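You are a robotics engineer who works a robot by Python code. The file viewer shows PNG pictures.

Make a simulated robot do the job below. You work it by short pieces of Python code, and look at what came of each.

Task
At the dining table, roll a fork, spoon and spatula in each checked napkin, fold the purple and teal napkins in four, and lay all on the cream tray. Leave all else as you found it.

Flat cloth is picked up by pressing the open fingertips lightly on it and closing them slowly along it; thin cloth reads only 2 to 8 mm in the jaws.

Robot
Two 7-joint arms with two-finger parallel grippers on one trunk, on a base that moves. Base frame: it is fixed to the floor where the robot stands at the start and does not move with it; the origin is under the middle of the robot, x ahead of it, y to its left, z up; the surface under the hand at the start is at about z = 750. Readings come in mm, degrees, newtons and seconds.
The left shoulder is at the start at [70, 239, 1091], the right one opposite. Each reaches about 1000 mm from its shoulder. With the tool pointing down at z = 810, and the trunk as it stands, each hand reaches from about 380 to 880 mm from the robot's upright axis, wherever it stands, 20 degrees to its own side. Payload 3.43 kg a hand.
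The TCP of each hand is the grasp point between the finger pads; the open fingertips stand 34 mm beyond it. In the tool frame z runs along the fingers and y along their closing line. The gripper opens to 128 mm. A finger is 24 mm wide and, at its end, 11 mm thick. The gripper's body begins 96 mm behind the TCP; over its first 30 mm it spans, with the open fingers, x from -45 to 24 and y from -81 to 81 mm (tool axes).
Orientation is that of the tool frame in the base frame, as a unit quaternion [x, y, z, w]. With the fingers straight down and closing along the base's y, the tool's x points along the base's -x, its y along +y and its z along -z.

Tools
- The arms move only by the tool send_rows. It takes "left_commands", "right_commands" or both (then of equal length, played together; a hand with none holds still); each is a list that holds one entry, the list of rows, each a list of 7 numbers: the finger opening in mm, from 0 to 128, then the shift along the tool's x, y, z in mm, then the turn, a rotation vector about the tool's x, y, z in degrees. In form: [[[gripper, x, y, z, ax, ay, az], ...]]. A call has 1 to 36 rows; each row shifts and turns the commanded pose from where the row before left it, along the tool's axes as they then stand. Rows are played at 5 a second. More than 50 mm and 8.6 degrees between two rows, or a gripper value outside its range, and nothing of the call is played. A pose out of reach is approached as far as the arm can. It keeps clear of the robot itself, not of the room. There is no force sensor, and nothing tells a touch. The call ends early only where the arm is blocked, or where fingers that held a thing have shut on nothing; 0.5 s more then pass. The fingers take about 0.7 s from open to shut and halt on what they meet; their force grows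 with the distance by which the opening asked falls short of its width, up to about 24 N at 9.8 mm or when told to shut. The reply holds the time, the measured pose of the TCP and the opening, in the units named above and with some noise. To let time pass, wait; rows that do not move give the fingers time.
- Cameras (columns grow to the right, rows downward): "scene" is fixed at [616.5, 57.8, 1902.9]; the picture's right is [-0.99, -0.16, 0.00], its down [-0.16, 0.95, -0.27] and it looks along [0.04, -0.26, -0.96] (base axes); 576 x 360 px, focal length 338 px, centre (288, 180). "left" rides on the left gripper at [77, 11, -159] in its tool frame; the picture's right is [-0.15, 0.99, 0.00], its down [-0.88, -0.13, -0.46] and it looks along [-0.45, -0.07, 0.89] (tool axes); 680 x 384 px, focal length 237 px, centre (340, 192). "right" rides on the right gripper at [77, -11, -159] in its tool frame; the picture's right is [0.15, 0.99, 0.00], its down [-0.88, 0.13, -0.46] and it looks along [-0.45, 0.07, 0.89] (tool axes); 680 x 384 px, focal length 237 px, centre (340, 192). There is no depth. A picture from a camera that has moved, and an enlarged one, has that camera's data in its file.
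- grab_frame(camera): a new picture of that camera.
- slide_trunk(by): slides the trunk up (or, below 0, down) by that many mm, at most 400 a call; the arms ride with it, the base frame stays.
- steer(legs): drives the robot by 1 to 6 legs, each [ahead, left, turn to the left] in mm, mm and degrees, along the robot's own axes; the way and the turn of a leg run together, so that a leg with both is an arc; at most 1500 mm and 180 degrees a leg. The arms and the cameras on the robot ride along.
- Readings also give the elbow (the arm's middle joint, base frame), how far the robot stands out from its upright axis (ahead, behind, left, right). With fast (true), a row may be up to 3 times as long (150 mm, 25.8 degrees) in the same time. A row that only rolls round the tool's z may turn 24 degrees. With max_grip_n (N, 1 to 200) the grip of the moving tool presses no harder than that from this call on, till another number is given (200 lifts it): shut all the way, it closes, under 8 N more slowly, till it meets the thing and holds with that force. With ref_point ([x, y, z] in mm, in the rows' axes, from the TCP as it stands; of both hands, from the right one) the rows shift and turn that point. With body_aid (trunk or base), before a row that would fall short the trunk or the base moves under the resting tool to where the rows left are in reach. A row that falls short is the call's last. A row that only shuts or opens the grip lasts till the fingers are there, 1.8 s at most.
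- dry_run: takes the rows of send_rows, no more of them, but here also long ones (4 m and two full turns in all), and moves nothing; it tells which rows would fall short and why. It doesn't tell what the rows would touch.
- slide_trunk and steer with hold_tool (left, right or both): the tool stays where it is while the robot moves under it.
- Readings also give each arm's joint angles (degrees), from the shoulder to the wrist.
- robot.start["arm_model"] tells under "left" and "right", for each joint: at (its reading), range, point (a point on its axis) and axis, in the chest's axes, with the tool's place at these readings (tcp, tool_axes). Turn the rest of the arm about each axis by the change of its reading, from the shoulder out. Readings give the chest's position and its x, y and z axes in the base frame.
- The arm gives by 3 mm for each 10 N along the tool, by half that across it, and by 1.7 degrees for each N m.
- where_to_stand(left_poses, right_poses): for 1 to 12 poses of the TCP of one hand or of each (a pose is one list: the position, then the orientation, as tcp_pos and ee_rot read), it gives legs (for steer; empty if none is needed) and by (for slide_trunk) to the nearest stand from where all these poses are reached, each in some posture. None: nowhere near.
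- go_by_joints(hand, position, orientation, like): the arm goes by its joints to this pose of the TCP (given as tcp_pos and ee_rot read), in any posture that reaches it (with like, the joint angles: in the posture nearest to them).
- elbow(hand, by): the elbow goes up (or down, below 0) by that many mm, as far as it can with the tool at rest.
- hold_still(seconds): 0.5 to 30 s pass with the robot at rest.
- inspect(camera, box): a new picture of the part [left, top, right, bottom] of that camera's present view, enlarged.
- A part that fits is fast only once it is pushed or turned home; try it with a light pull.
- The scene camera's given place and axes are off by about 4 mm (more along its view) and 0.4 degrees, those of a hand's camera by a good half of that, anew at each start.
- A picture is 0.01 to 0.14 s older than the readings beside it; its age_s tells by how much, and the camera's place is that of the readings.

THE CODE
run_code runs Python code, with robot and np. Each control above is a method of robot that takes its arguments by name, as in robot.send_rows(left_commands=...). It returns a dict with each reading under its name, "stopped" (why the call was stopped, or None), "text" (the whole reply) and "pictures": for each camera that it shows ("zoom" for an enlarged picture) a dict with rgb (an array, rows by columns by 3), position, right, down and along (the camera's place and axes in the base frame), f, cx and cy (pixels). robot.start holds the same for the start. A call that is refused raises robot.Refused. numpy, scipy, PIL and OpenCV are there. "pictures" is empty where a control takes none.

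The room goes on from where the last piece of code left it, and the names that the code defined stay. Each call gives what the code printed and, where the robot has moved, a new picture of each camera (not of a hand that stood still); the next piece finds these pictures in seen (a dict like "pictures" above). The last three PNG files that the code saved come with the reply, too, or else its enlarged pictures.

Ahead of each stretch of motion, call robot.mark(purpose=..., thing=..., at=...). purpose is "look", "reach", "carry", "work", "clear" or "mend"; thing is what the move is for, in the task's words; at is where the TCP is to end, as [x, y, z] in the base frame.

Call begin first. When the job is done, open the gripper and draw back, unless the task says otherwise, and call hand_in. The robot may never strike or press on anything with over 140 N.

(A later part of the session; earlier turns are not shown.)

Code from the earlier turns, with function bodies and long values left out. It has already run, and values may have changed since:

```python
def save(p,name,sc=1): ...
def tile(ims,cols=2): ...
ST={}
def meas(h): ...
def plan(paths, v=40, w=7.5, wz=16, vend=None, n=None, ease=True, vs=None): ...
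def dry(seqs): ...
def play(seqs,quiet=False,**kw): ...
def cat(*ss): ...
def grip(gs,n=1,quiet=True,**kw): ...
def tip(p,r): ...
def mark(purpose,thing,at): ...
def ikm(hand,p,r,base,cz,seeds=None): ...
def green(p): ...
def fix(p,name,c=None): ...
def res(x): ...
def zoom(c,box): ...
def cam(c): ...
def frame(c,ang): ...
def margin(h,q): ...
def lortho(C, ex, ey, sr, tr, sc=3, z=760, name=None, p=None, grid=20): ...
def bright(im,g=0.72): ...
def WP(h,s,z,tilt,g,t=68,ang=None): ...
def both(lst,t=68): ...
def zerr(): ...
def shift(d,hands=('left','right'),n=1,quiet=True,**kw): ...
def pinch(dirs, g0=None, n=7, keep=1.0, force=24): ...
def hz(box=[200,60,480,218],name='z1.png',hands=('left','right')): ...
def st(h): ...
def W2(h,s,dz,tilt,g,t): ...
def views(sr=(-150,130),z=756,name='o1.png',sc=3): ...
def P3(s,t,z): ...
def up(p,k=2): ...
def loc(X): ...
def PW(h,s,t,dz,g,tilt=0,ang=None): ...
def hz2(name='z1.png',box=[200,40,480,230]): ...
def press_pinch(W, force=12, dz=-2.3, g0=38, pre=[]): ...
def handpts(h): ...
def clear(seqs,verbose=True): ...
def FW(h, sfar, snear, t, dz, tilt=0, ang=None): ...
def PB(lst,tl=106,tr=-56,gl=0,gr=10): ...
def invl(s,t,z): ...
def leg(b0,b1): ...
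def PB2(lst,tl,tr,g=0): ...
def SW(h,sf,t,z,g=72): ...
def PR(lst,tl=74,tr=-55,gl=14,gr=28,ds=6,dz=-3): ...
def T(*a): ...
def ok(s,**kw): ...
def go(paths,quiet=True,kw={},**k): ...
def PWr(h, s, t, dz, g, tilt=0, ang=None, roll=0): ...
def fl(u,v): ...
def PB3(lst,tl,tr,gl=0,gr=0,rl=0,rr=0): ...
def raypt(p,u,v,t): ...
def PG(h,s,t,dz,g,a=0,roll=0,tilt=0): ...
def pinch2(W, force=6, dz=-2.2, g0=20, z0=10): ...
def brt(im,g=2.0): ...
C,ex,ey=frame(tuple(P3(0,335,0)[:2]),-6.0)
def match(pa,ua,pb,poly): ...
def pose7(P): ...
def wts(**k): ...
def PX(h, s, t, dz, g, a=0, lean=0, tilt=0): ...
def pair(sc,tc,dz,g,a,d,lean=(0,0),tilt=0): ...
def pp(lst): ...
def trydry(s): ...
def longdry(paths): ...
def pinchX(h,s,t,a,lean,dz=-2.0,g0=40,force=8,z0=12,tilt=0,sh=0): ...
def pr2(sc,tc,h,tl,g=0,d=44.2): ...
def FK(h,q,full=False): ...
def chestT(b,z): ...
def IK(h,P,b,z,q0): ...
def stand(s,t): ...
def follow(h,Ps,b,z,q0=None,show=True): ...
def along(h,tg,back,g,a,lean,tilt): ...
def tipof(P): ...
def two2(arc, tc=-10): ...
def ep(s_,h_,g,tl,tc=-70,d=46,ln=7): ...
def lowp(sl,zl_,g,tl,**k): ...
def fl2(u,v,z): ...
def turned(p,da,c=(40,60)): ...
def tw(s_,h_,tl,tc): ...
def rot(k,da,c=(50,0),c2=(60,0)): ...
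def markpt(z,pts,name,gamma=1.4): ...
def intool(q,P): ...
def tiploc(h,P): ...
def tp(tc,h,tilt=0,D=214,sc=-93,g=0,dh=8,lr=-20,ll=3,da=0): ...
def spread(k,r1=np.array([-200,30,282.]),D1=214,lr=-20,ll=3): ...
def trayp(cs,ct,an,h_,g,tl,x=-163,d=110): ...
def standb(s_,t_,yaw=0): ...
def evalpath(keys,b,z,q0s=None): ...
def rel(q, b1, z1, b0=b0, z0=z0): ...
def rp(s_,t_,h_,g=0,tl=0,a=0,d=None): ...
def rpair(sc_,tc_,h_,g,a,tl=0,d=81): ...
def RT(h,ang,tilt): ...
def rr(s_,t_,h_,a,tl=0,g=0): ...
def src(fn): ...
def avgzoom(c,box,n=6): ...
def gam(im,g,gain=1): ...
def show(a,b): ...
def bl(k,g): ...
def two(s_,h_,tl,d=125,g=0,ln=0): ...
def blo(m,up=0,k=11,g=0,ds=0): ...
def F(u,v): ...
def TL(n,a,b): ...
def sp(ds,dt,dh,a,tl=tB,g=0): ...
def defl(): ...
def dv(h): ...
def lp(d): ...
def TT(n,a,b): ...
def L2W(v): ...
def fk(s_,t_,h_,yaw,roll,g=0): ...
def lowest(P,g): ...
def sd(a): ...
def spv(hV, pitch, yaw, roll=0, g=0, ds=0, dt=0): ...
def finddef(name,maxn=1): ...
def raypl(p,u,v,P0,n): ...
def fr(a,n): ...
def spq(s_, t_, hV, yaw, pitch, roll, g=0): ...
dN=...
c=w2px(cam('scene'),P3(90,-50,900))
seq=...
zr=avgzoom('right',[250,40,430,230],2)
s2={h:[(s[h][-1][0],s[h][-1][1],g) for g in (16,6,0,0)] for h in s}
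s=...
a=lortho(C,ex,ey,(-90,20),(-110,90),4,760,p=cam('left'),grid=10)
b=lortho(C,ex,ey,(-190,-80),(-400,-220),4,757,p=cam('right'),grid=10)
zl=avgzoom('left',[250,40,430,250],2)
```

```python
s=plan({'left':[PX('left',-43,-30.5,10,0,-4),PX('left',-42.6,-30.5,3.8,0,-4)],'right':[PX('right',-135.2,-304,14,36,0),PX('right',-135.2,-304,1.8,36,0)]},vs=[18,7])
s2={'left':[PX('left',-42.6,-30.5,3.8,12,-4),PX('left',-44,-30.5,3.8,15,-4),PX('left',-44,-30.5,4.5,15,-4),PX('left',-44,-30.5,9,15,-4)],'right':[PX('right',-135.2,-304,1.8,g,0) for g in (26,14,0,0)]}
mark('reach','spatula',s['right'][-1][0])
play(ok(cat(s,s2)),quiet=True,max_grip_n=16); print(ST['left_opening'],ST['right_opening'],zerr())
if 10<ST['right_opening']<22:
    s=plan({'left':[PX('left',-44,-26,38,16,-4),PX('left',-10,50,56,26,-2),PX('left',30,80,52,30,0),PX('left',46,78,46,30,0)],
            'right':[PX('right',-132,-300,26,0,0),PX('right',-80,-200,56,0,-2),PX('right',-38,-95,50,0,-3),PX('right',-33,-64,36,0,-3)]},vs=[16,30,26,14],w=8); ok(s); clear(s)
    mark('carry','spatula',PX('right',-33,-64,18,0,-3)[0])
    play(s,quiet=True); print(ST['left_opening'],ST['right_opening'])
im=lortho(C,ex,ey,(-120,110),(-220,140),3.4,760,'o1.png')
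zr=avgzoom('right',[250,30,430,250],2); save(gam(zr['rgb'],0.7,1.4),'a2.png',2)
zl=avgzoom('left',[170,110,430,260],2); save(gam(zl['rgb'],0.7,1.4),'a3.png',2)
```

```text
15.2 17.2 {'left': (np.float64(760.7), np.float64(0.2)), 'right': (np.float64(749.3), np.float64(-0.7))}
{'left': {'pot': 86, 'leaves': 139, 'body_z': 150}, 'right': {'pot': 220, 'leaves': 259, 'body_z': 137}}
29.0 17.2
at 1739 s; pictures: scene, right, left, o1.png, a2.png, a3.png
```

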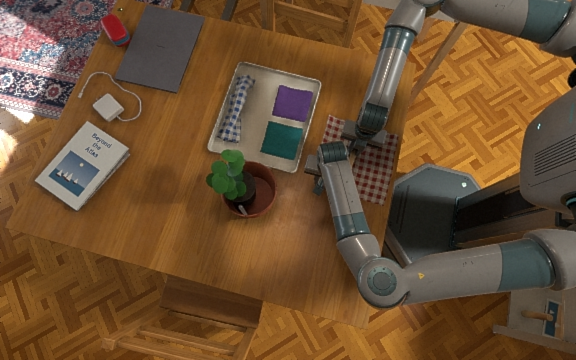

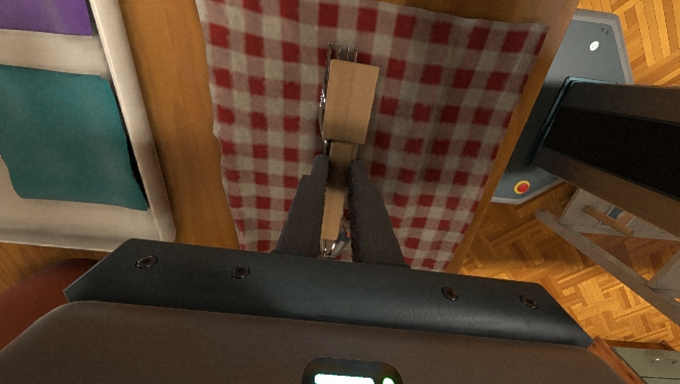

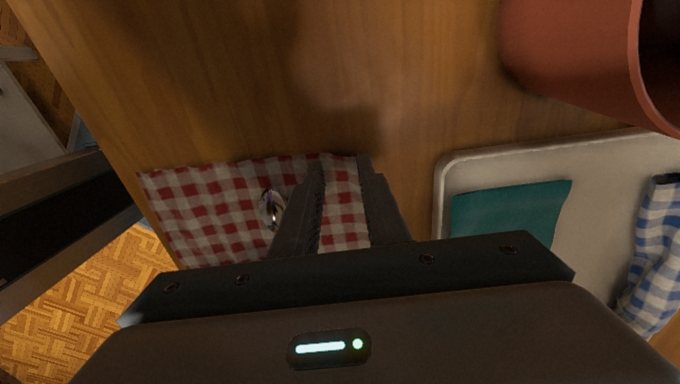

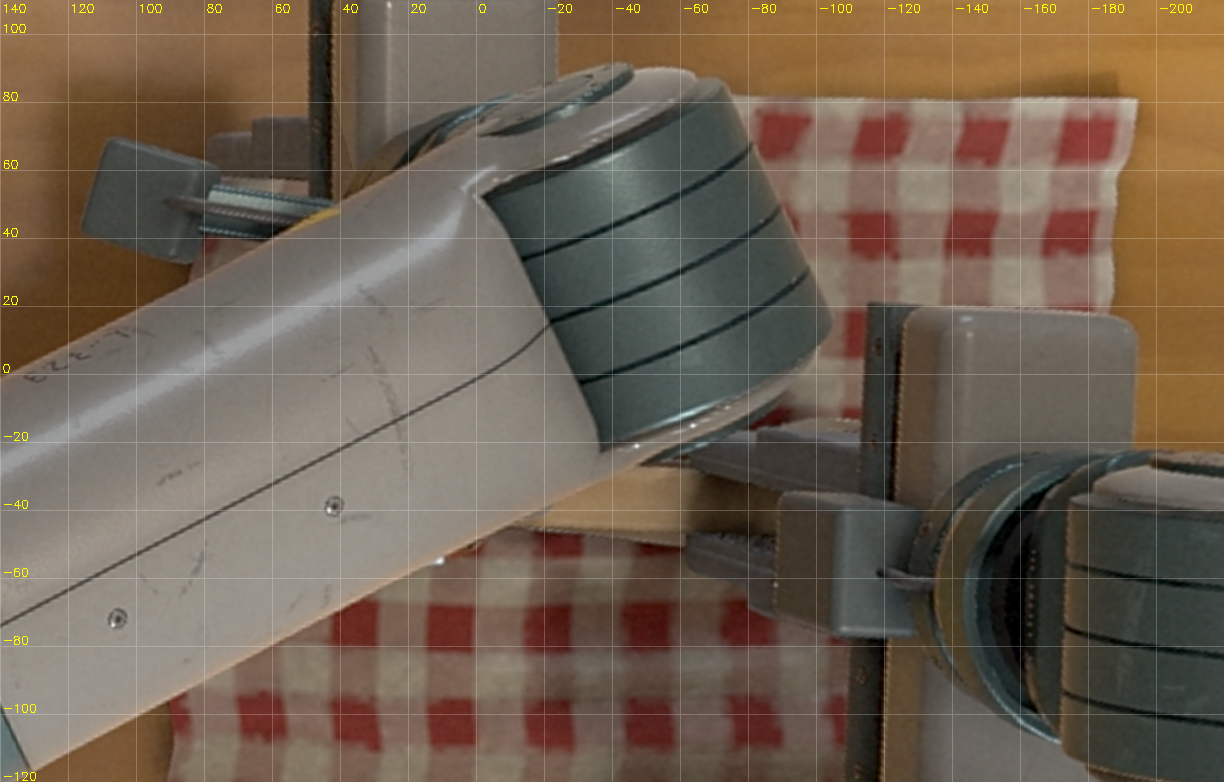

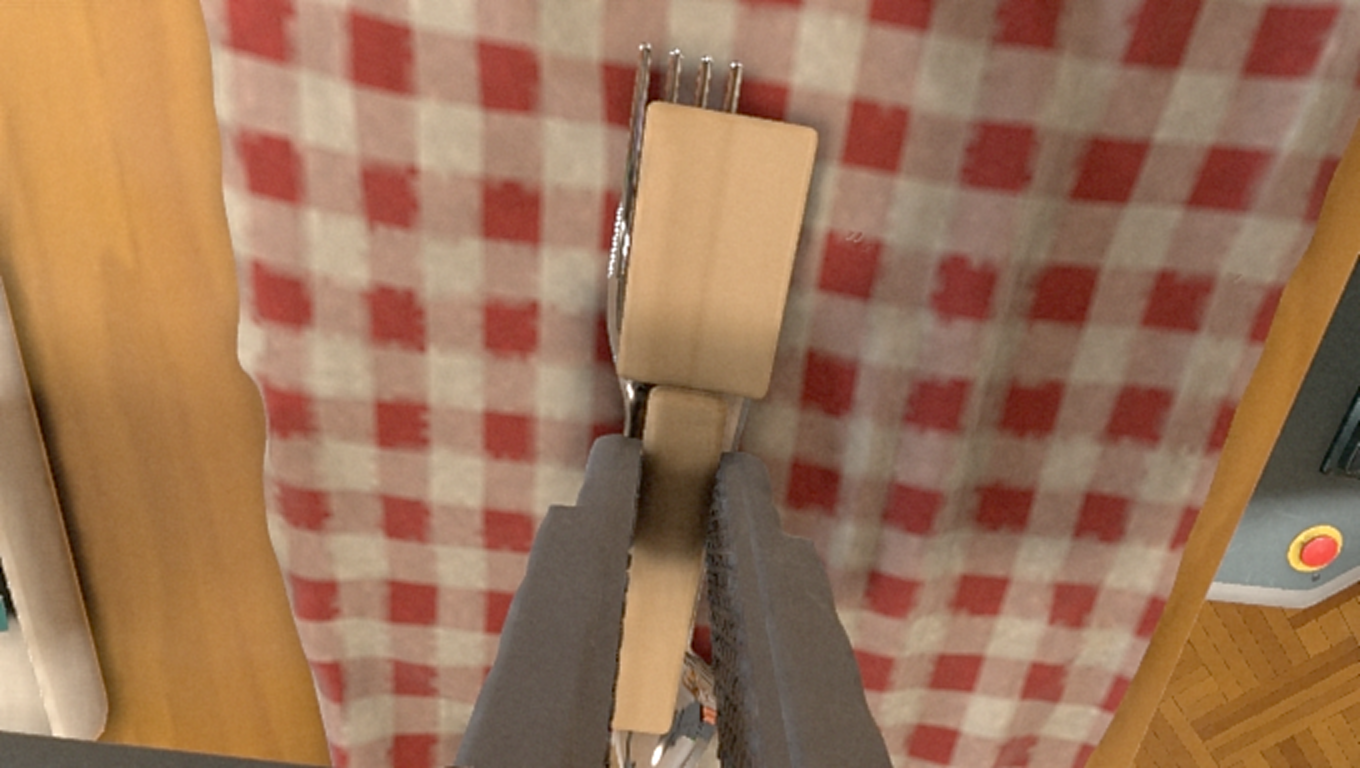

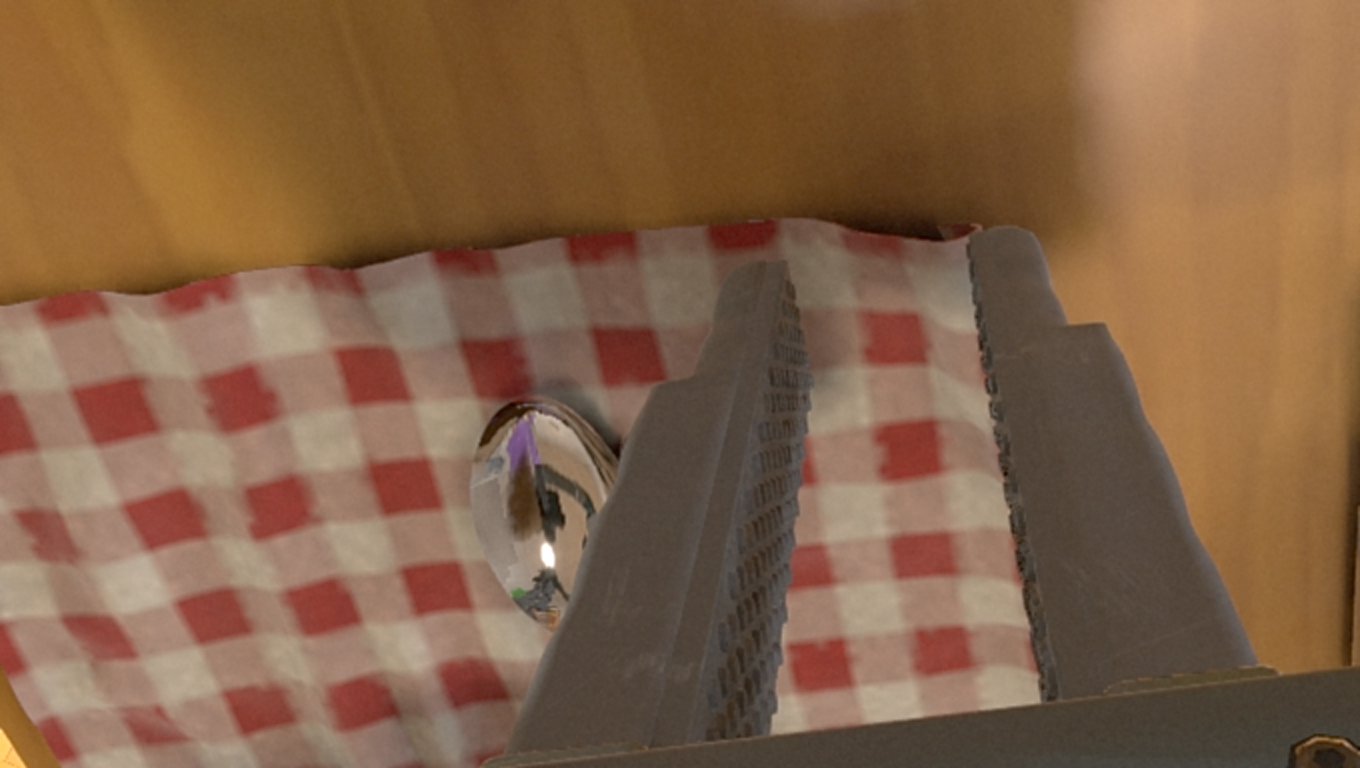

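```python
s=plan({'right':[PX('right',-33,-71,25,0,-3),PX('right',-33.2,-72,17,0,-3)]},vs=[10,5])
mark('carry','spatula',s['right'][-1][0])
play(ok(s),quiet=True); print(zerr())
zr0=avgzoom('right',[250,30,430,250],1)
s={'right':[(s['right'][-1][0],s['right'][-1][1],g) for g in (23,28)]}
play(s,quiet=True)
zr=avgzoom('right',[250,30,430,250],2); save(gam(zr['rgb'],0.7,1.4),'a2.png',2)
s=plan({'right':[PX('right',-32,-75,44,29,-3),PX('right',25,-145,56,30,0),PX('right',64,-178,40,30,0)]},vs=[16,30,22]); ok(s); clear(s)
mark('reach','red checked napkin',PX('right',66,-178,-2,30,0)[0])
play(s,quiet=True)
im=lortho(C,ex,ey,(-120,110),(-220,140),3.4,760,'o1.png')
a=lortho(C,ex,ey,(-20,110),(0,120),4.5,753,p=cam('left'),grid=10); b=lortho(C,ex,ey,(-20,110),(-230,-110),4.5,750,p=cam('right'),grid=10); save(tile([a,b]),'o2.png')
```

```text
{'left': (np.float64(797.7), np.float64(0.2)), 'right': (np.float64(766.6), np.float64(1.4))}
{'right': {'pot': 224, 'leaves': 263, 'body_z': 154}}
at 1744 s; pictures: scene, right, a2.png, o1.png, o2.png
```

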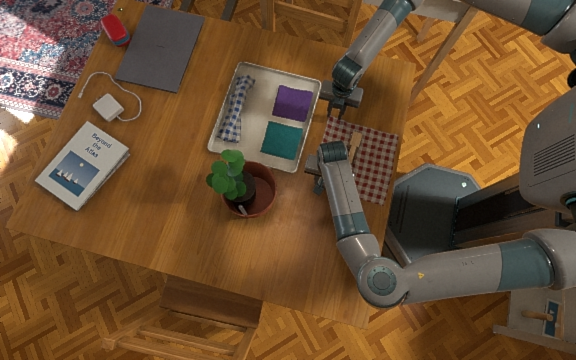

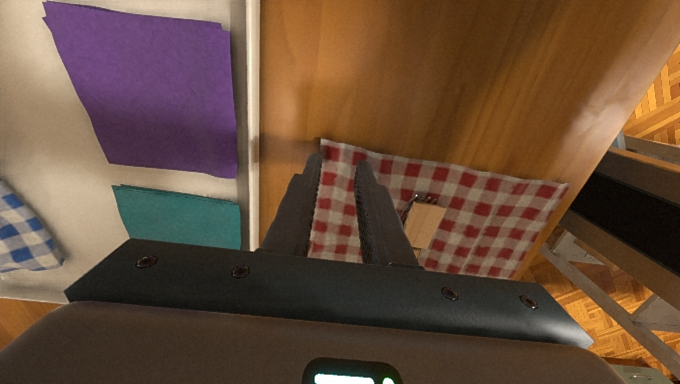

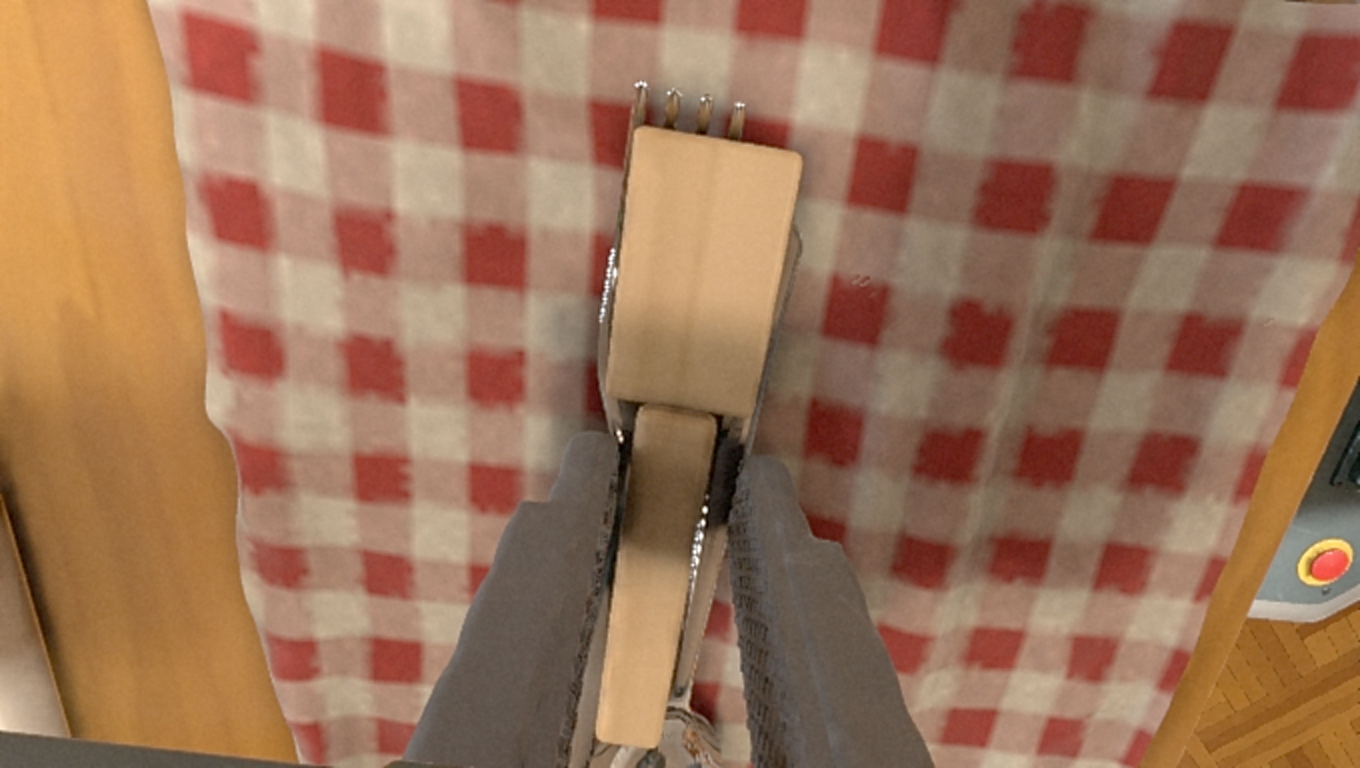

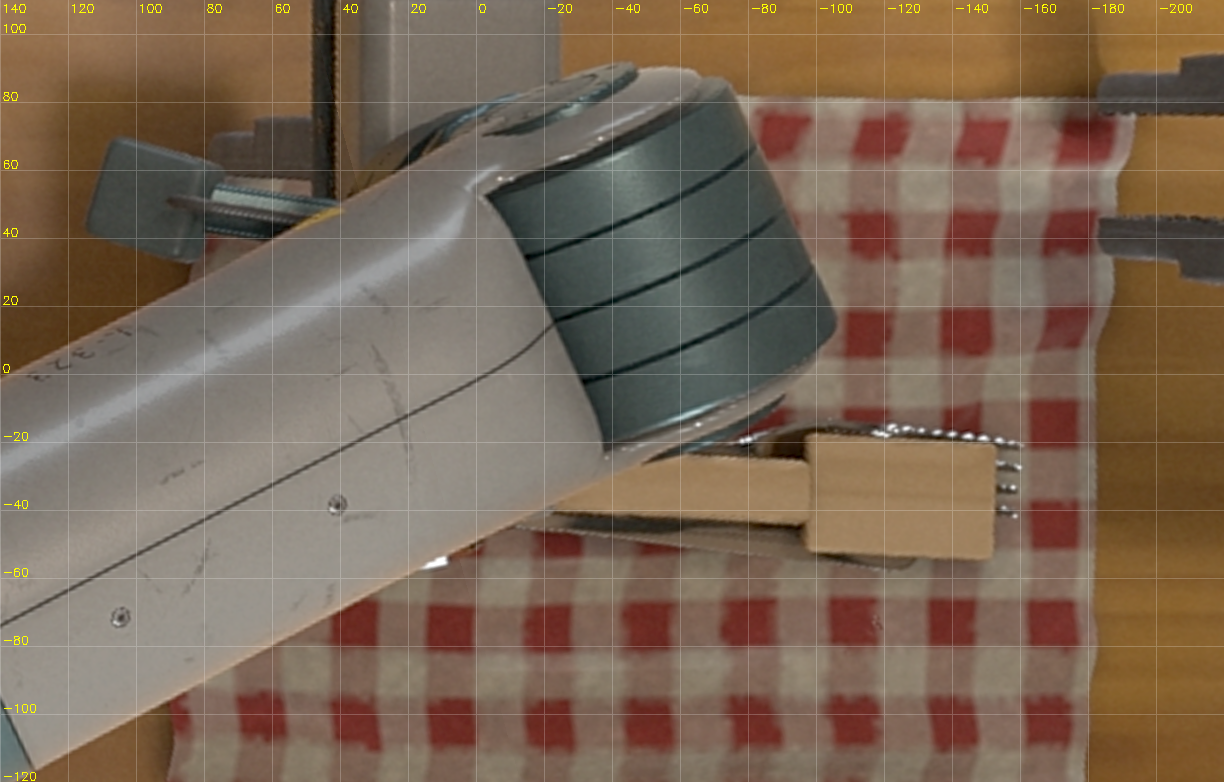

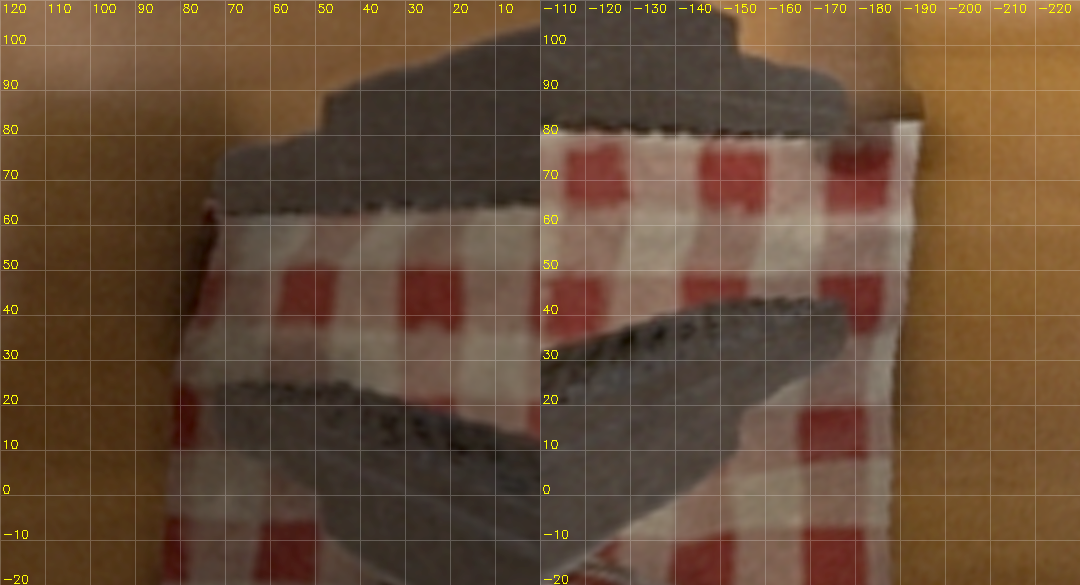

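```python
mark('reach','red checked napkin',PX('right',68,-177,-2,30,0)[0])
pinch2({'left':(52,66,0,-1),'right':(66.5,-177,0,-1)},force=7,dz=-2.2,g0=29,z0=10)
if 1.2<ST['left_opening']<7 and 1.2<ST['right_opening']<7:
    Lr=[(50,20,4),(30,48,16),(-5,62,28),(-42,56,38),(-61,38,42)]
    Ll=[(36,17,4),(20,39,16),(-8,52,28),(-38,49,38),(-56,35,42)]
    s=plan({'left':[PX('left',a,67,z,0,0,0,tl) for a,z,tl in Ll],'right':[PX('right',a,-176,z,0,0,0,tl) for a,z,tl in Lr]},v=16); ok(s); clear(s)
    mark('work','red checked napkin',PX('right',-68,-176,22,0,0,0,42)[0])
    play(s,quiet=True); print(ST['left_opening'],ST['right_opening'])
im=lortho(C,ex,ey,(-200,60),(-220,140),3.4,765,'o1.png')
zr=avgzoom('right',[220,100,440,250],2); save(gam(zr['rgb'],0.7,1.4),'a2.png',2)
zl=avgzoom('left',[240,100,460,250],2); save(gam(zl['rgb'],0.7,1.4),'a3.png',2)
```

```text
{'left': (np.float64(751.9), np.float64(2.6)), 'right': (np.float64(748.6), np.float64(2.6))} 2.3 2.3
{'left': {'pot': 81, 'leaves': 150, 'body_z': 77}, 'right': {'pot': 262, 'leaves': 283, 'body_z': 77}}
2.3 2.3
at 1751 s; pictures: scene, right, left, o1.png, a2.png, a3.png
```

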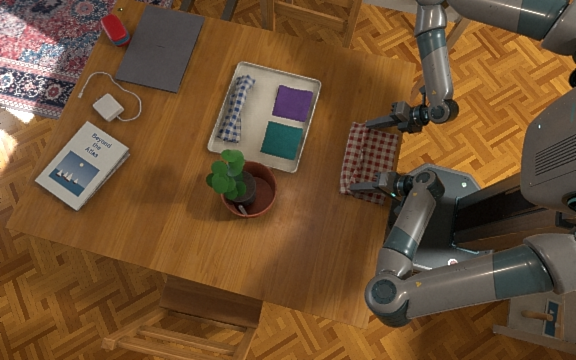

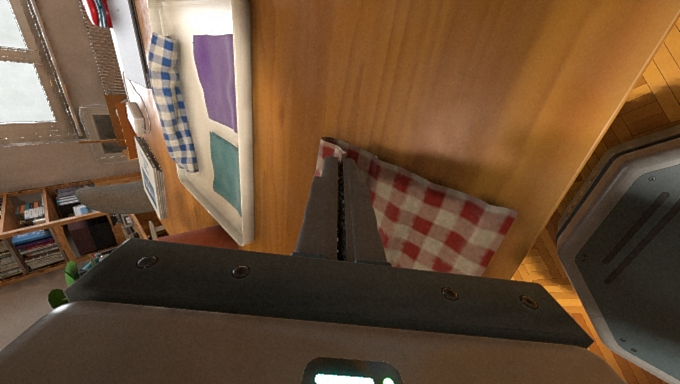

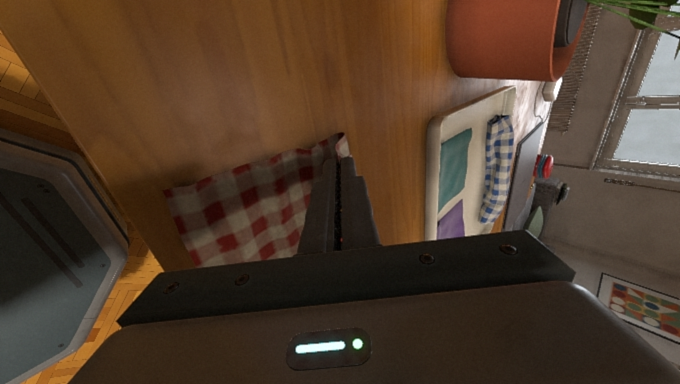

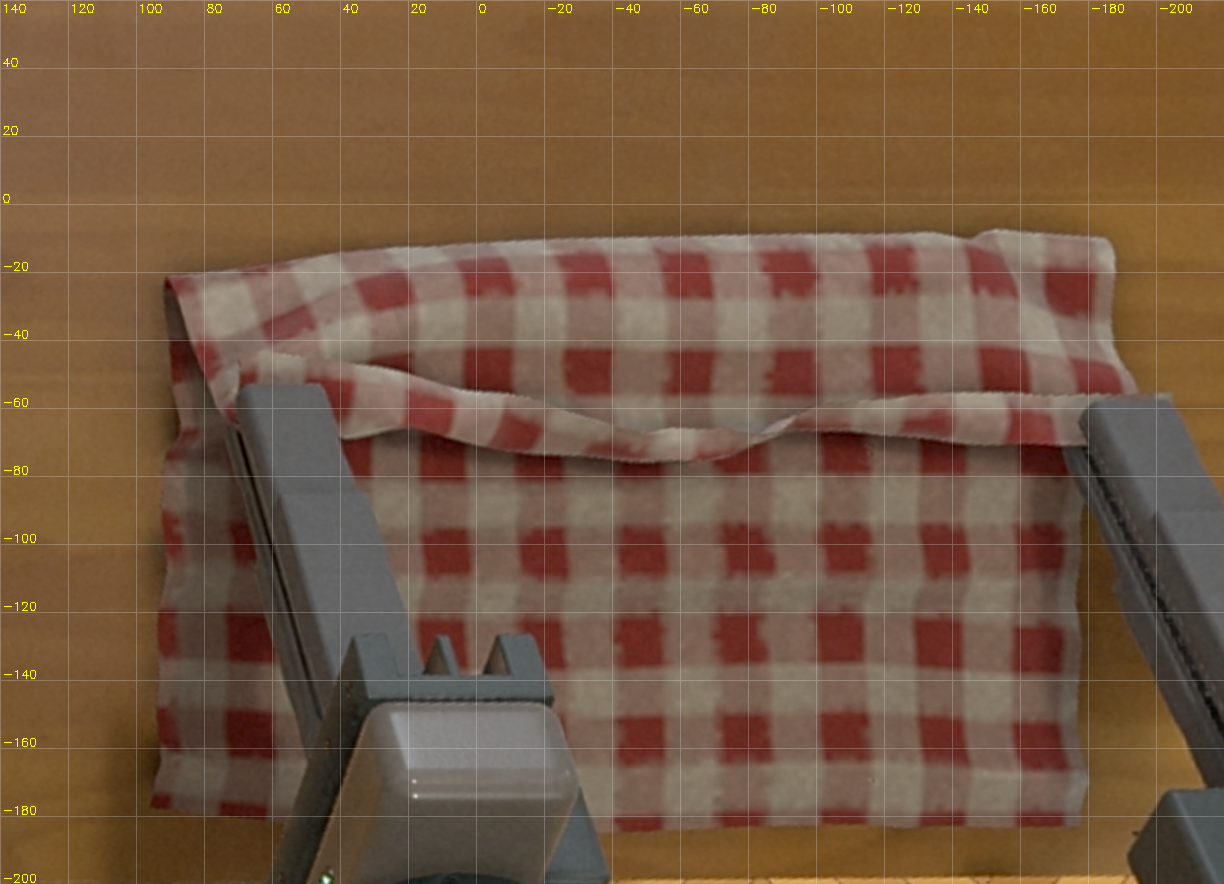

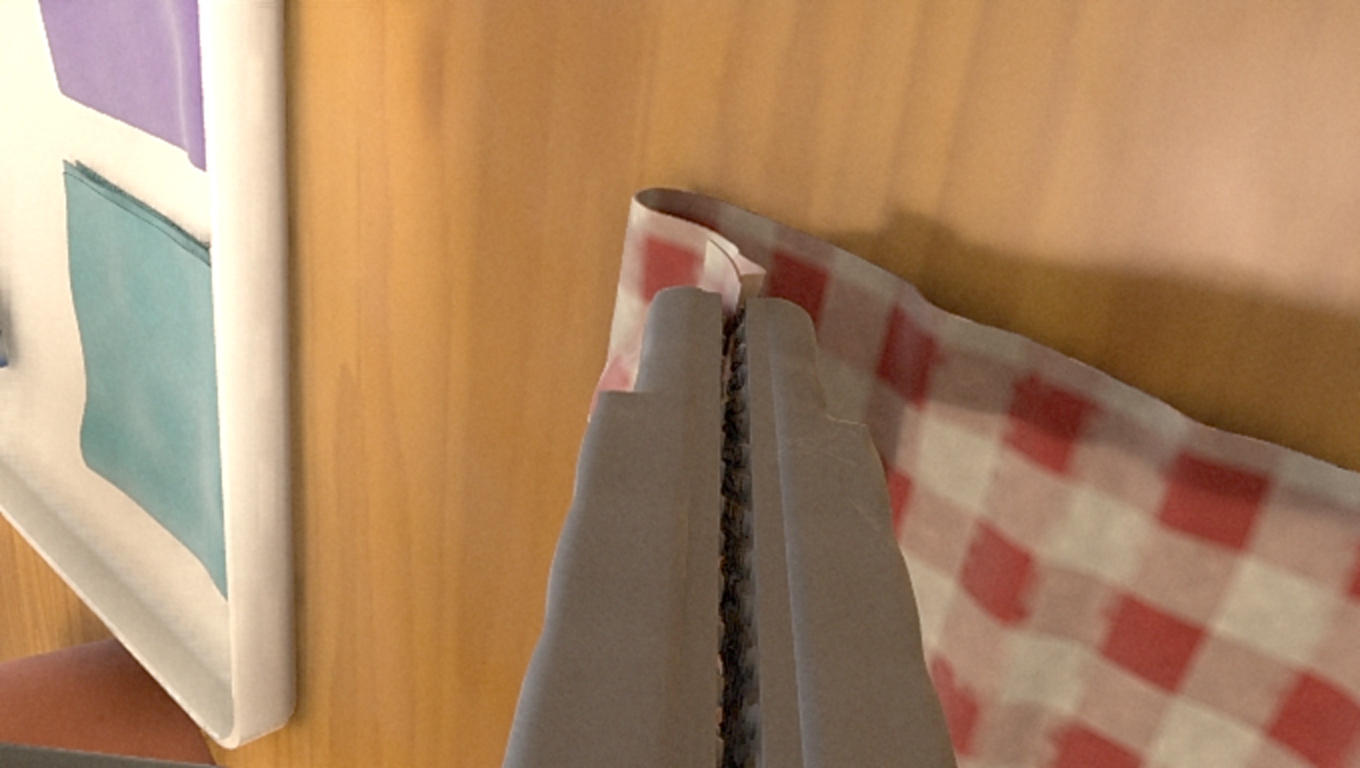

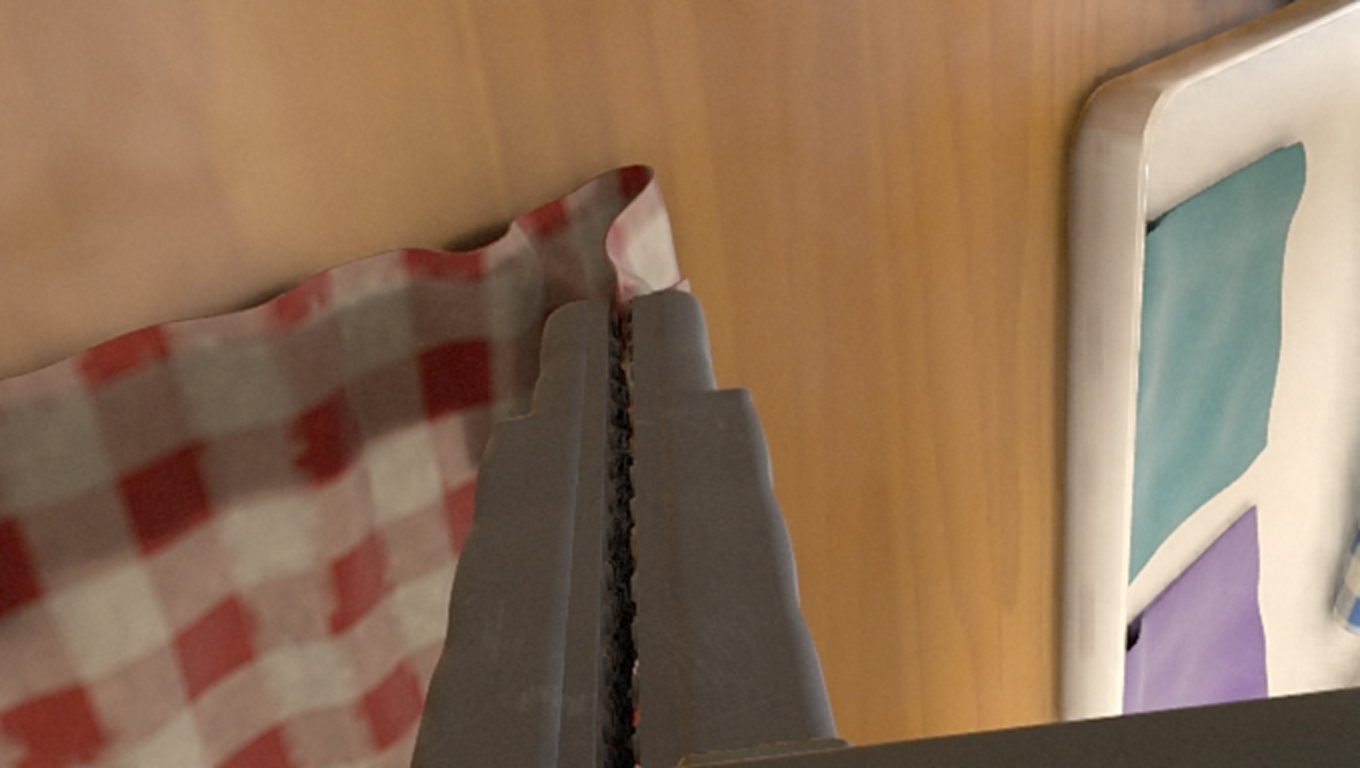

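```python
s=plan({'left':[PX('left',-67,68,19,0,0,0,42)],'right':[PX('right',-72,-175,20,0,0,0,42)]},v=7)
s=cat(s,{h:[(s[h][-1][0],s[h][-1][1],g) for g in (14,22)] for h in s})
play(ok(s),quiet=True)
mark('reach','red checked napkin',PX('left',-168,76,-2,24,0)[0])
go({'left':[PX('left',-89,71,40,25,0,0,32),PX('left',-160,78,34,26,0,0,0)],'right':[PX('right',-94,-177,41,25,0,0,32),PX('right',-165,-170,34,26,0,0,0)]},v=22)
im=lortho(C,ex,ey,(-210,40),(-220,140),3.4,762,'o1.png')
a=lortho(C,ex,ey,(-210,0),(0,120),4,753,p=cam('left'),grid=10); b=lortho(C,ex,ey,(-210,0),(-220,-100),4,750,p=cam('right'),grid=10); save(tile([a,b]),'o2.png')
```

```text
at 1760 s; pictures: scene, right, left, o1.png, o2.png
```

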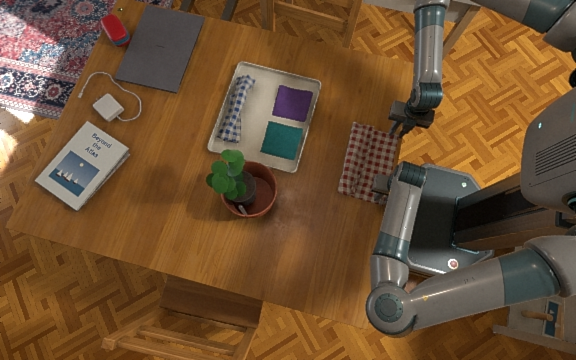

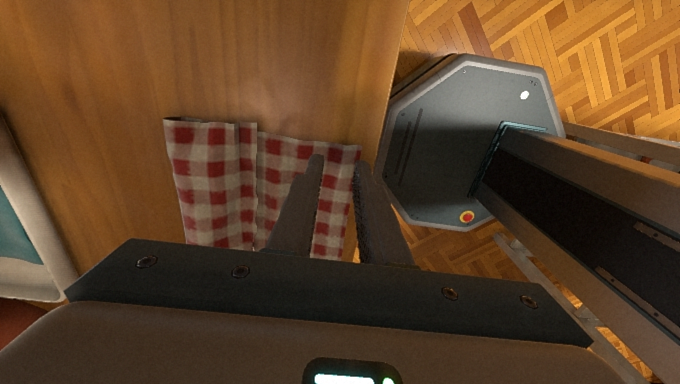

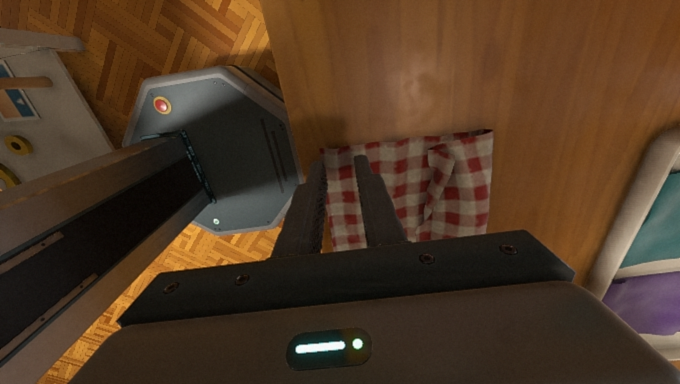

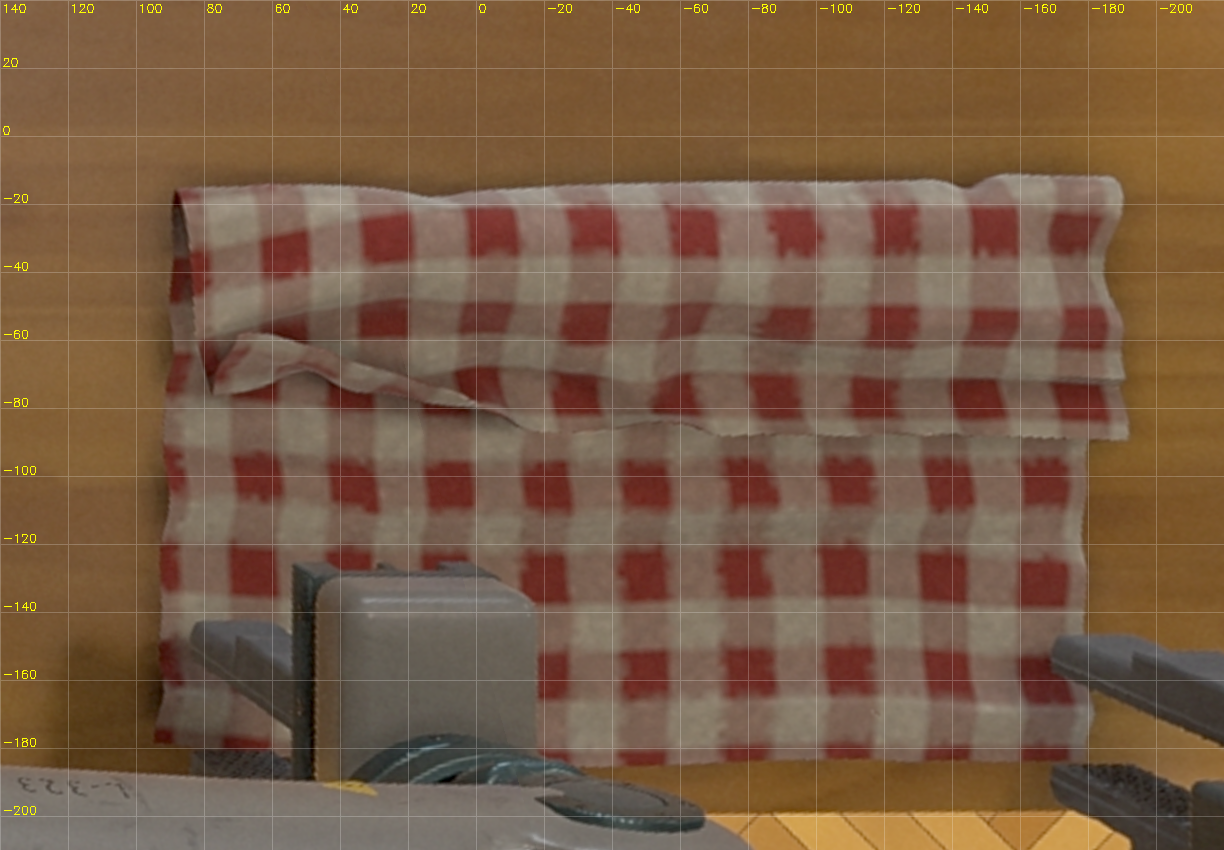

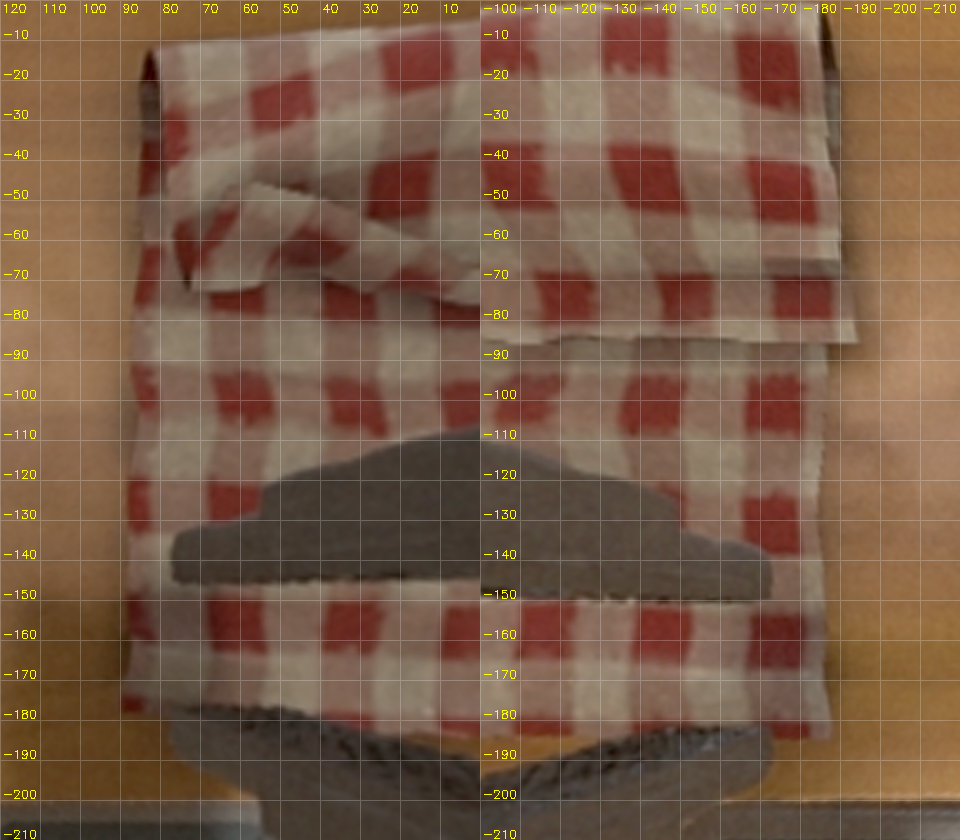

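```python
Lp=[(-147,26,-3),(-122,62,-10),(-80,82,-19),(-40,70,-27),(-10,46,-33),(3,28,-35)]
test=pp([{'left':PX('left',a,76,z,0,0,0,tl),'right':PX('right',a-1,-171,z,0,0,0,tl)} for a,z,tl in Lp+[(17,9,-36)]])
st=plan(test,v=30); ok(st); c=clear(st); assert c['left']['pot']>15 and c['left']['leaves']>15
mark('reach','red checked napkin',PX('left',-165,77,-2,26,0)[0])
pinch2({'left':(-165.5,78,0,1),'right':(-171,-171,0,1)},force=6,dz=-2.2,g0=26,z0=10)
if 1.2<ST['left_opening']<7 and 1.2<ST['right_opening']<7:
    s=plan(pp([{'left':PX('left',a,77,z,0,0,0,tl),'right':PX('right',a-1,-170,z,0,0,0,tl)} for a,z,tl in Lp]),v=20); ok(s)
    mark('work','red checked napkin',PX('left',15,77,9,0,0,0,-36)[0])
    play(s,quiet=True); print(ST['left_opening'],ST['right_opening'])
im=lortho(C,ex,ey,(-150,70),(-220,140),3.4,765,'o1.png')
zr=avgzoom('right',[240,100,460,250],2); save(gam(zr['rgb'],0.7,1.4),'a2.png',2)
zl=avgzoom('left',[220,100,440,250],2); save(gam(zl['rgb'],0.7,1.4),'a3.png',2)
```

```text
{'left': {'pot': 10, 'leaves': 30, 'body_z': 66}, 'right': {'pot': 233, 'leaves': 226, 'body_z': 63}}
Traceback (most recent call last):
  File "code553", line 3, in <module>
    st=plan(test,v=30); ok(st); c=clear(st); assert c['left']['pot']>15 and c['left']['leaves']>15
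                                                    ^^^^^^^^^^^^^^^^^^^^^^^^^^^^^^^^^^^^^^^^^^^^^^
AssertionError
at 1760 s; pictures: scene
```

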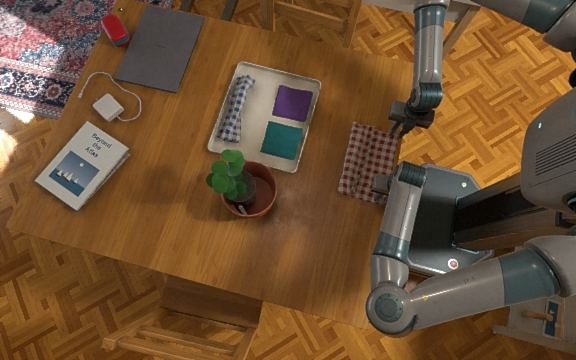

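```python
Lp=[(-147,26,-2),(-122,62,-8),(-80,82,-15),(-40,70,-21),(-10,46,-25),(3,28,-27)]
test=pp([{'left':PX('left',a,76,z,0,0,0,tl),'right':PX('right',a-1,-171,z,0,0,0,tl)} for a,z,tl in Lp+[(17,9,-27),(26,14,-27)]])
st=plan(test,v=30); ok(st); c=clear(st); assert c['left']['pot']>15 and c['left']['leaves']>15
mark('reach','red checked napkin',PX('left',-165,77,-2,26,0)[0])
pinch2({'left':(-165.5,78,0,1),'right':(-171,-171,0,1)},force=6,dz=-2.2,g0=26,z0=10)
if 1.2<ST['left_opening']<7 and 1.2<ST['right_opening']<7:
    s=plan(pp([{'left':PX('left',a,77,z,0,0,0,tl),'right':PX('right',a-1,-170,z,0,0,0,tl)} for a,z,tl in Lp]),v=20); ok(s)
    mark('work','red checked napkin',PX('left',15,77,9,0,0,0,-27)[0])
    play(s,quiet=True); print(ST['left_opening'],ST['right_opening'])
im=lortho(C,ex,ey,(-150,70),(-220,140),3.4,765,'o1.png')
zr=avgzoom('right',[240,100,460,250],2); save(gam(zr['rgb'],0.7,1.4),'a2.png',2)
zl=avgzoom('left',[220,100,440,250],2); save(gam(zl['rgb'],0.7,1.4),'a3.png',2)
```

```text
{'left': {'pot': 28, 'leaves': 57, 'body_z': 88}, 'right': {'pot': 241, 'leaves': 236, 'body_z': 85}}
{'left': (np.float64(751.3), np.float64(2.0)), 'right': (np.float64(749.0), np.float64(3.0))} 2.3 2.3
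2.0 2.3
at 1766 s; pictures: scene, right, left, o1.png, a2.png, a3.png
```

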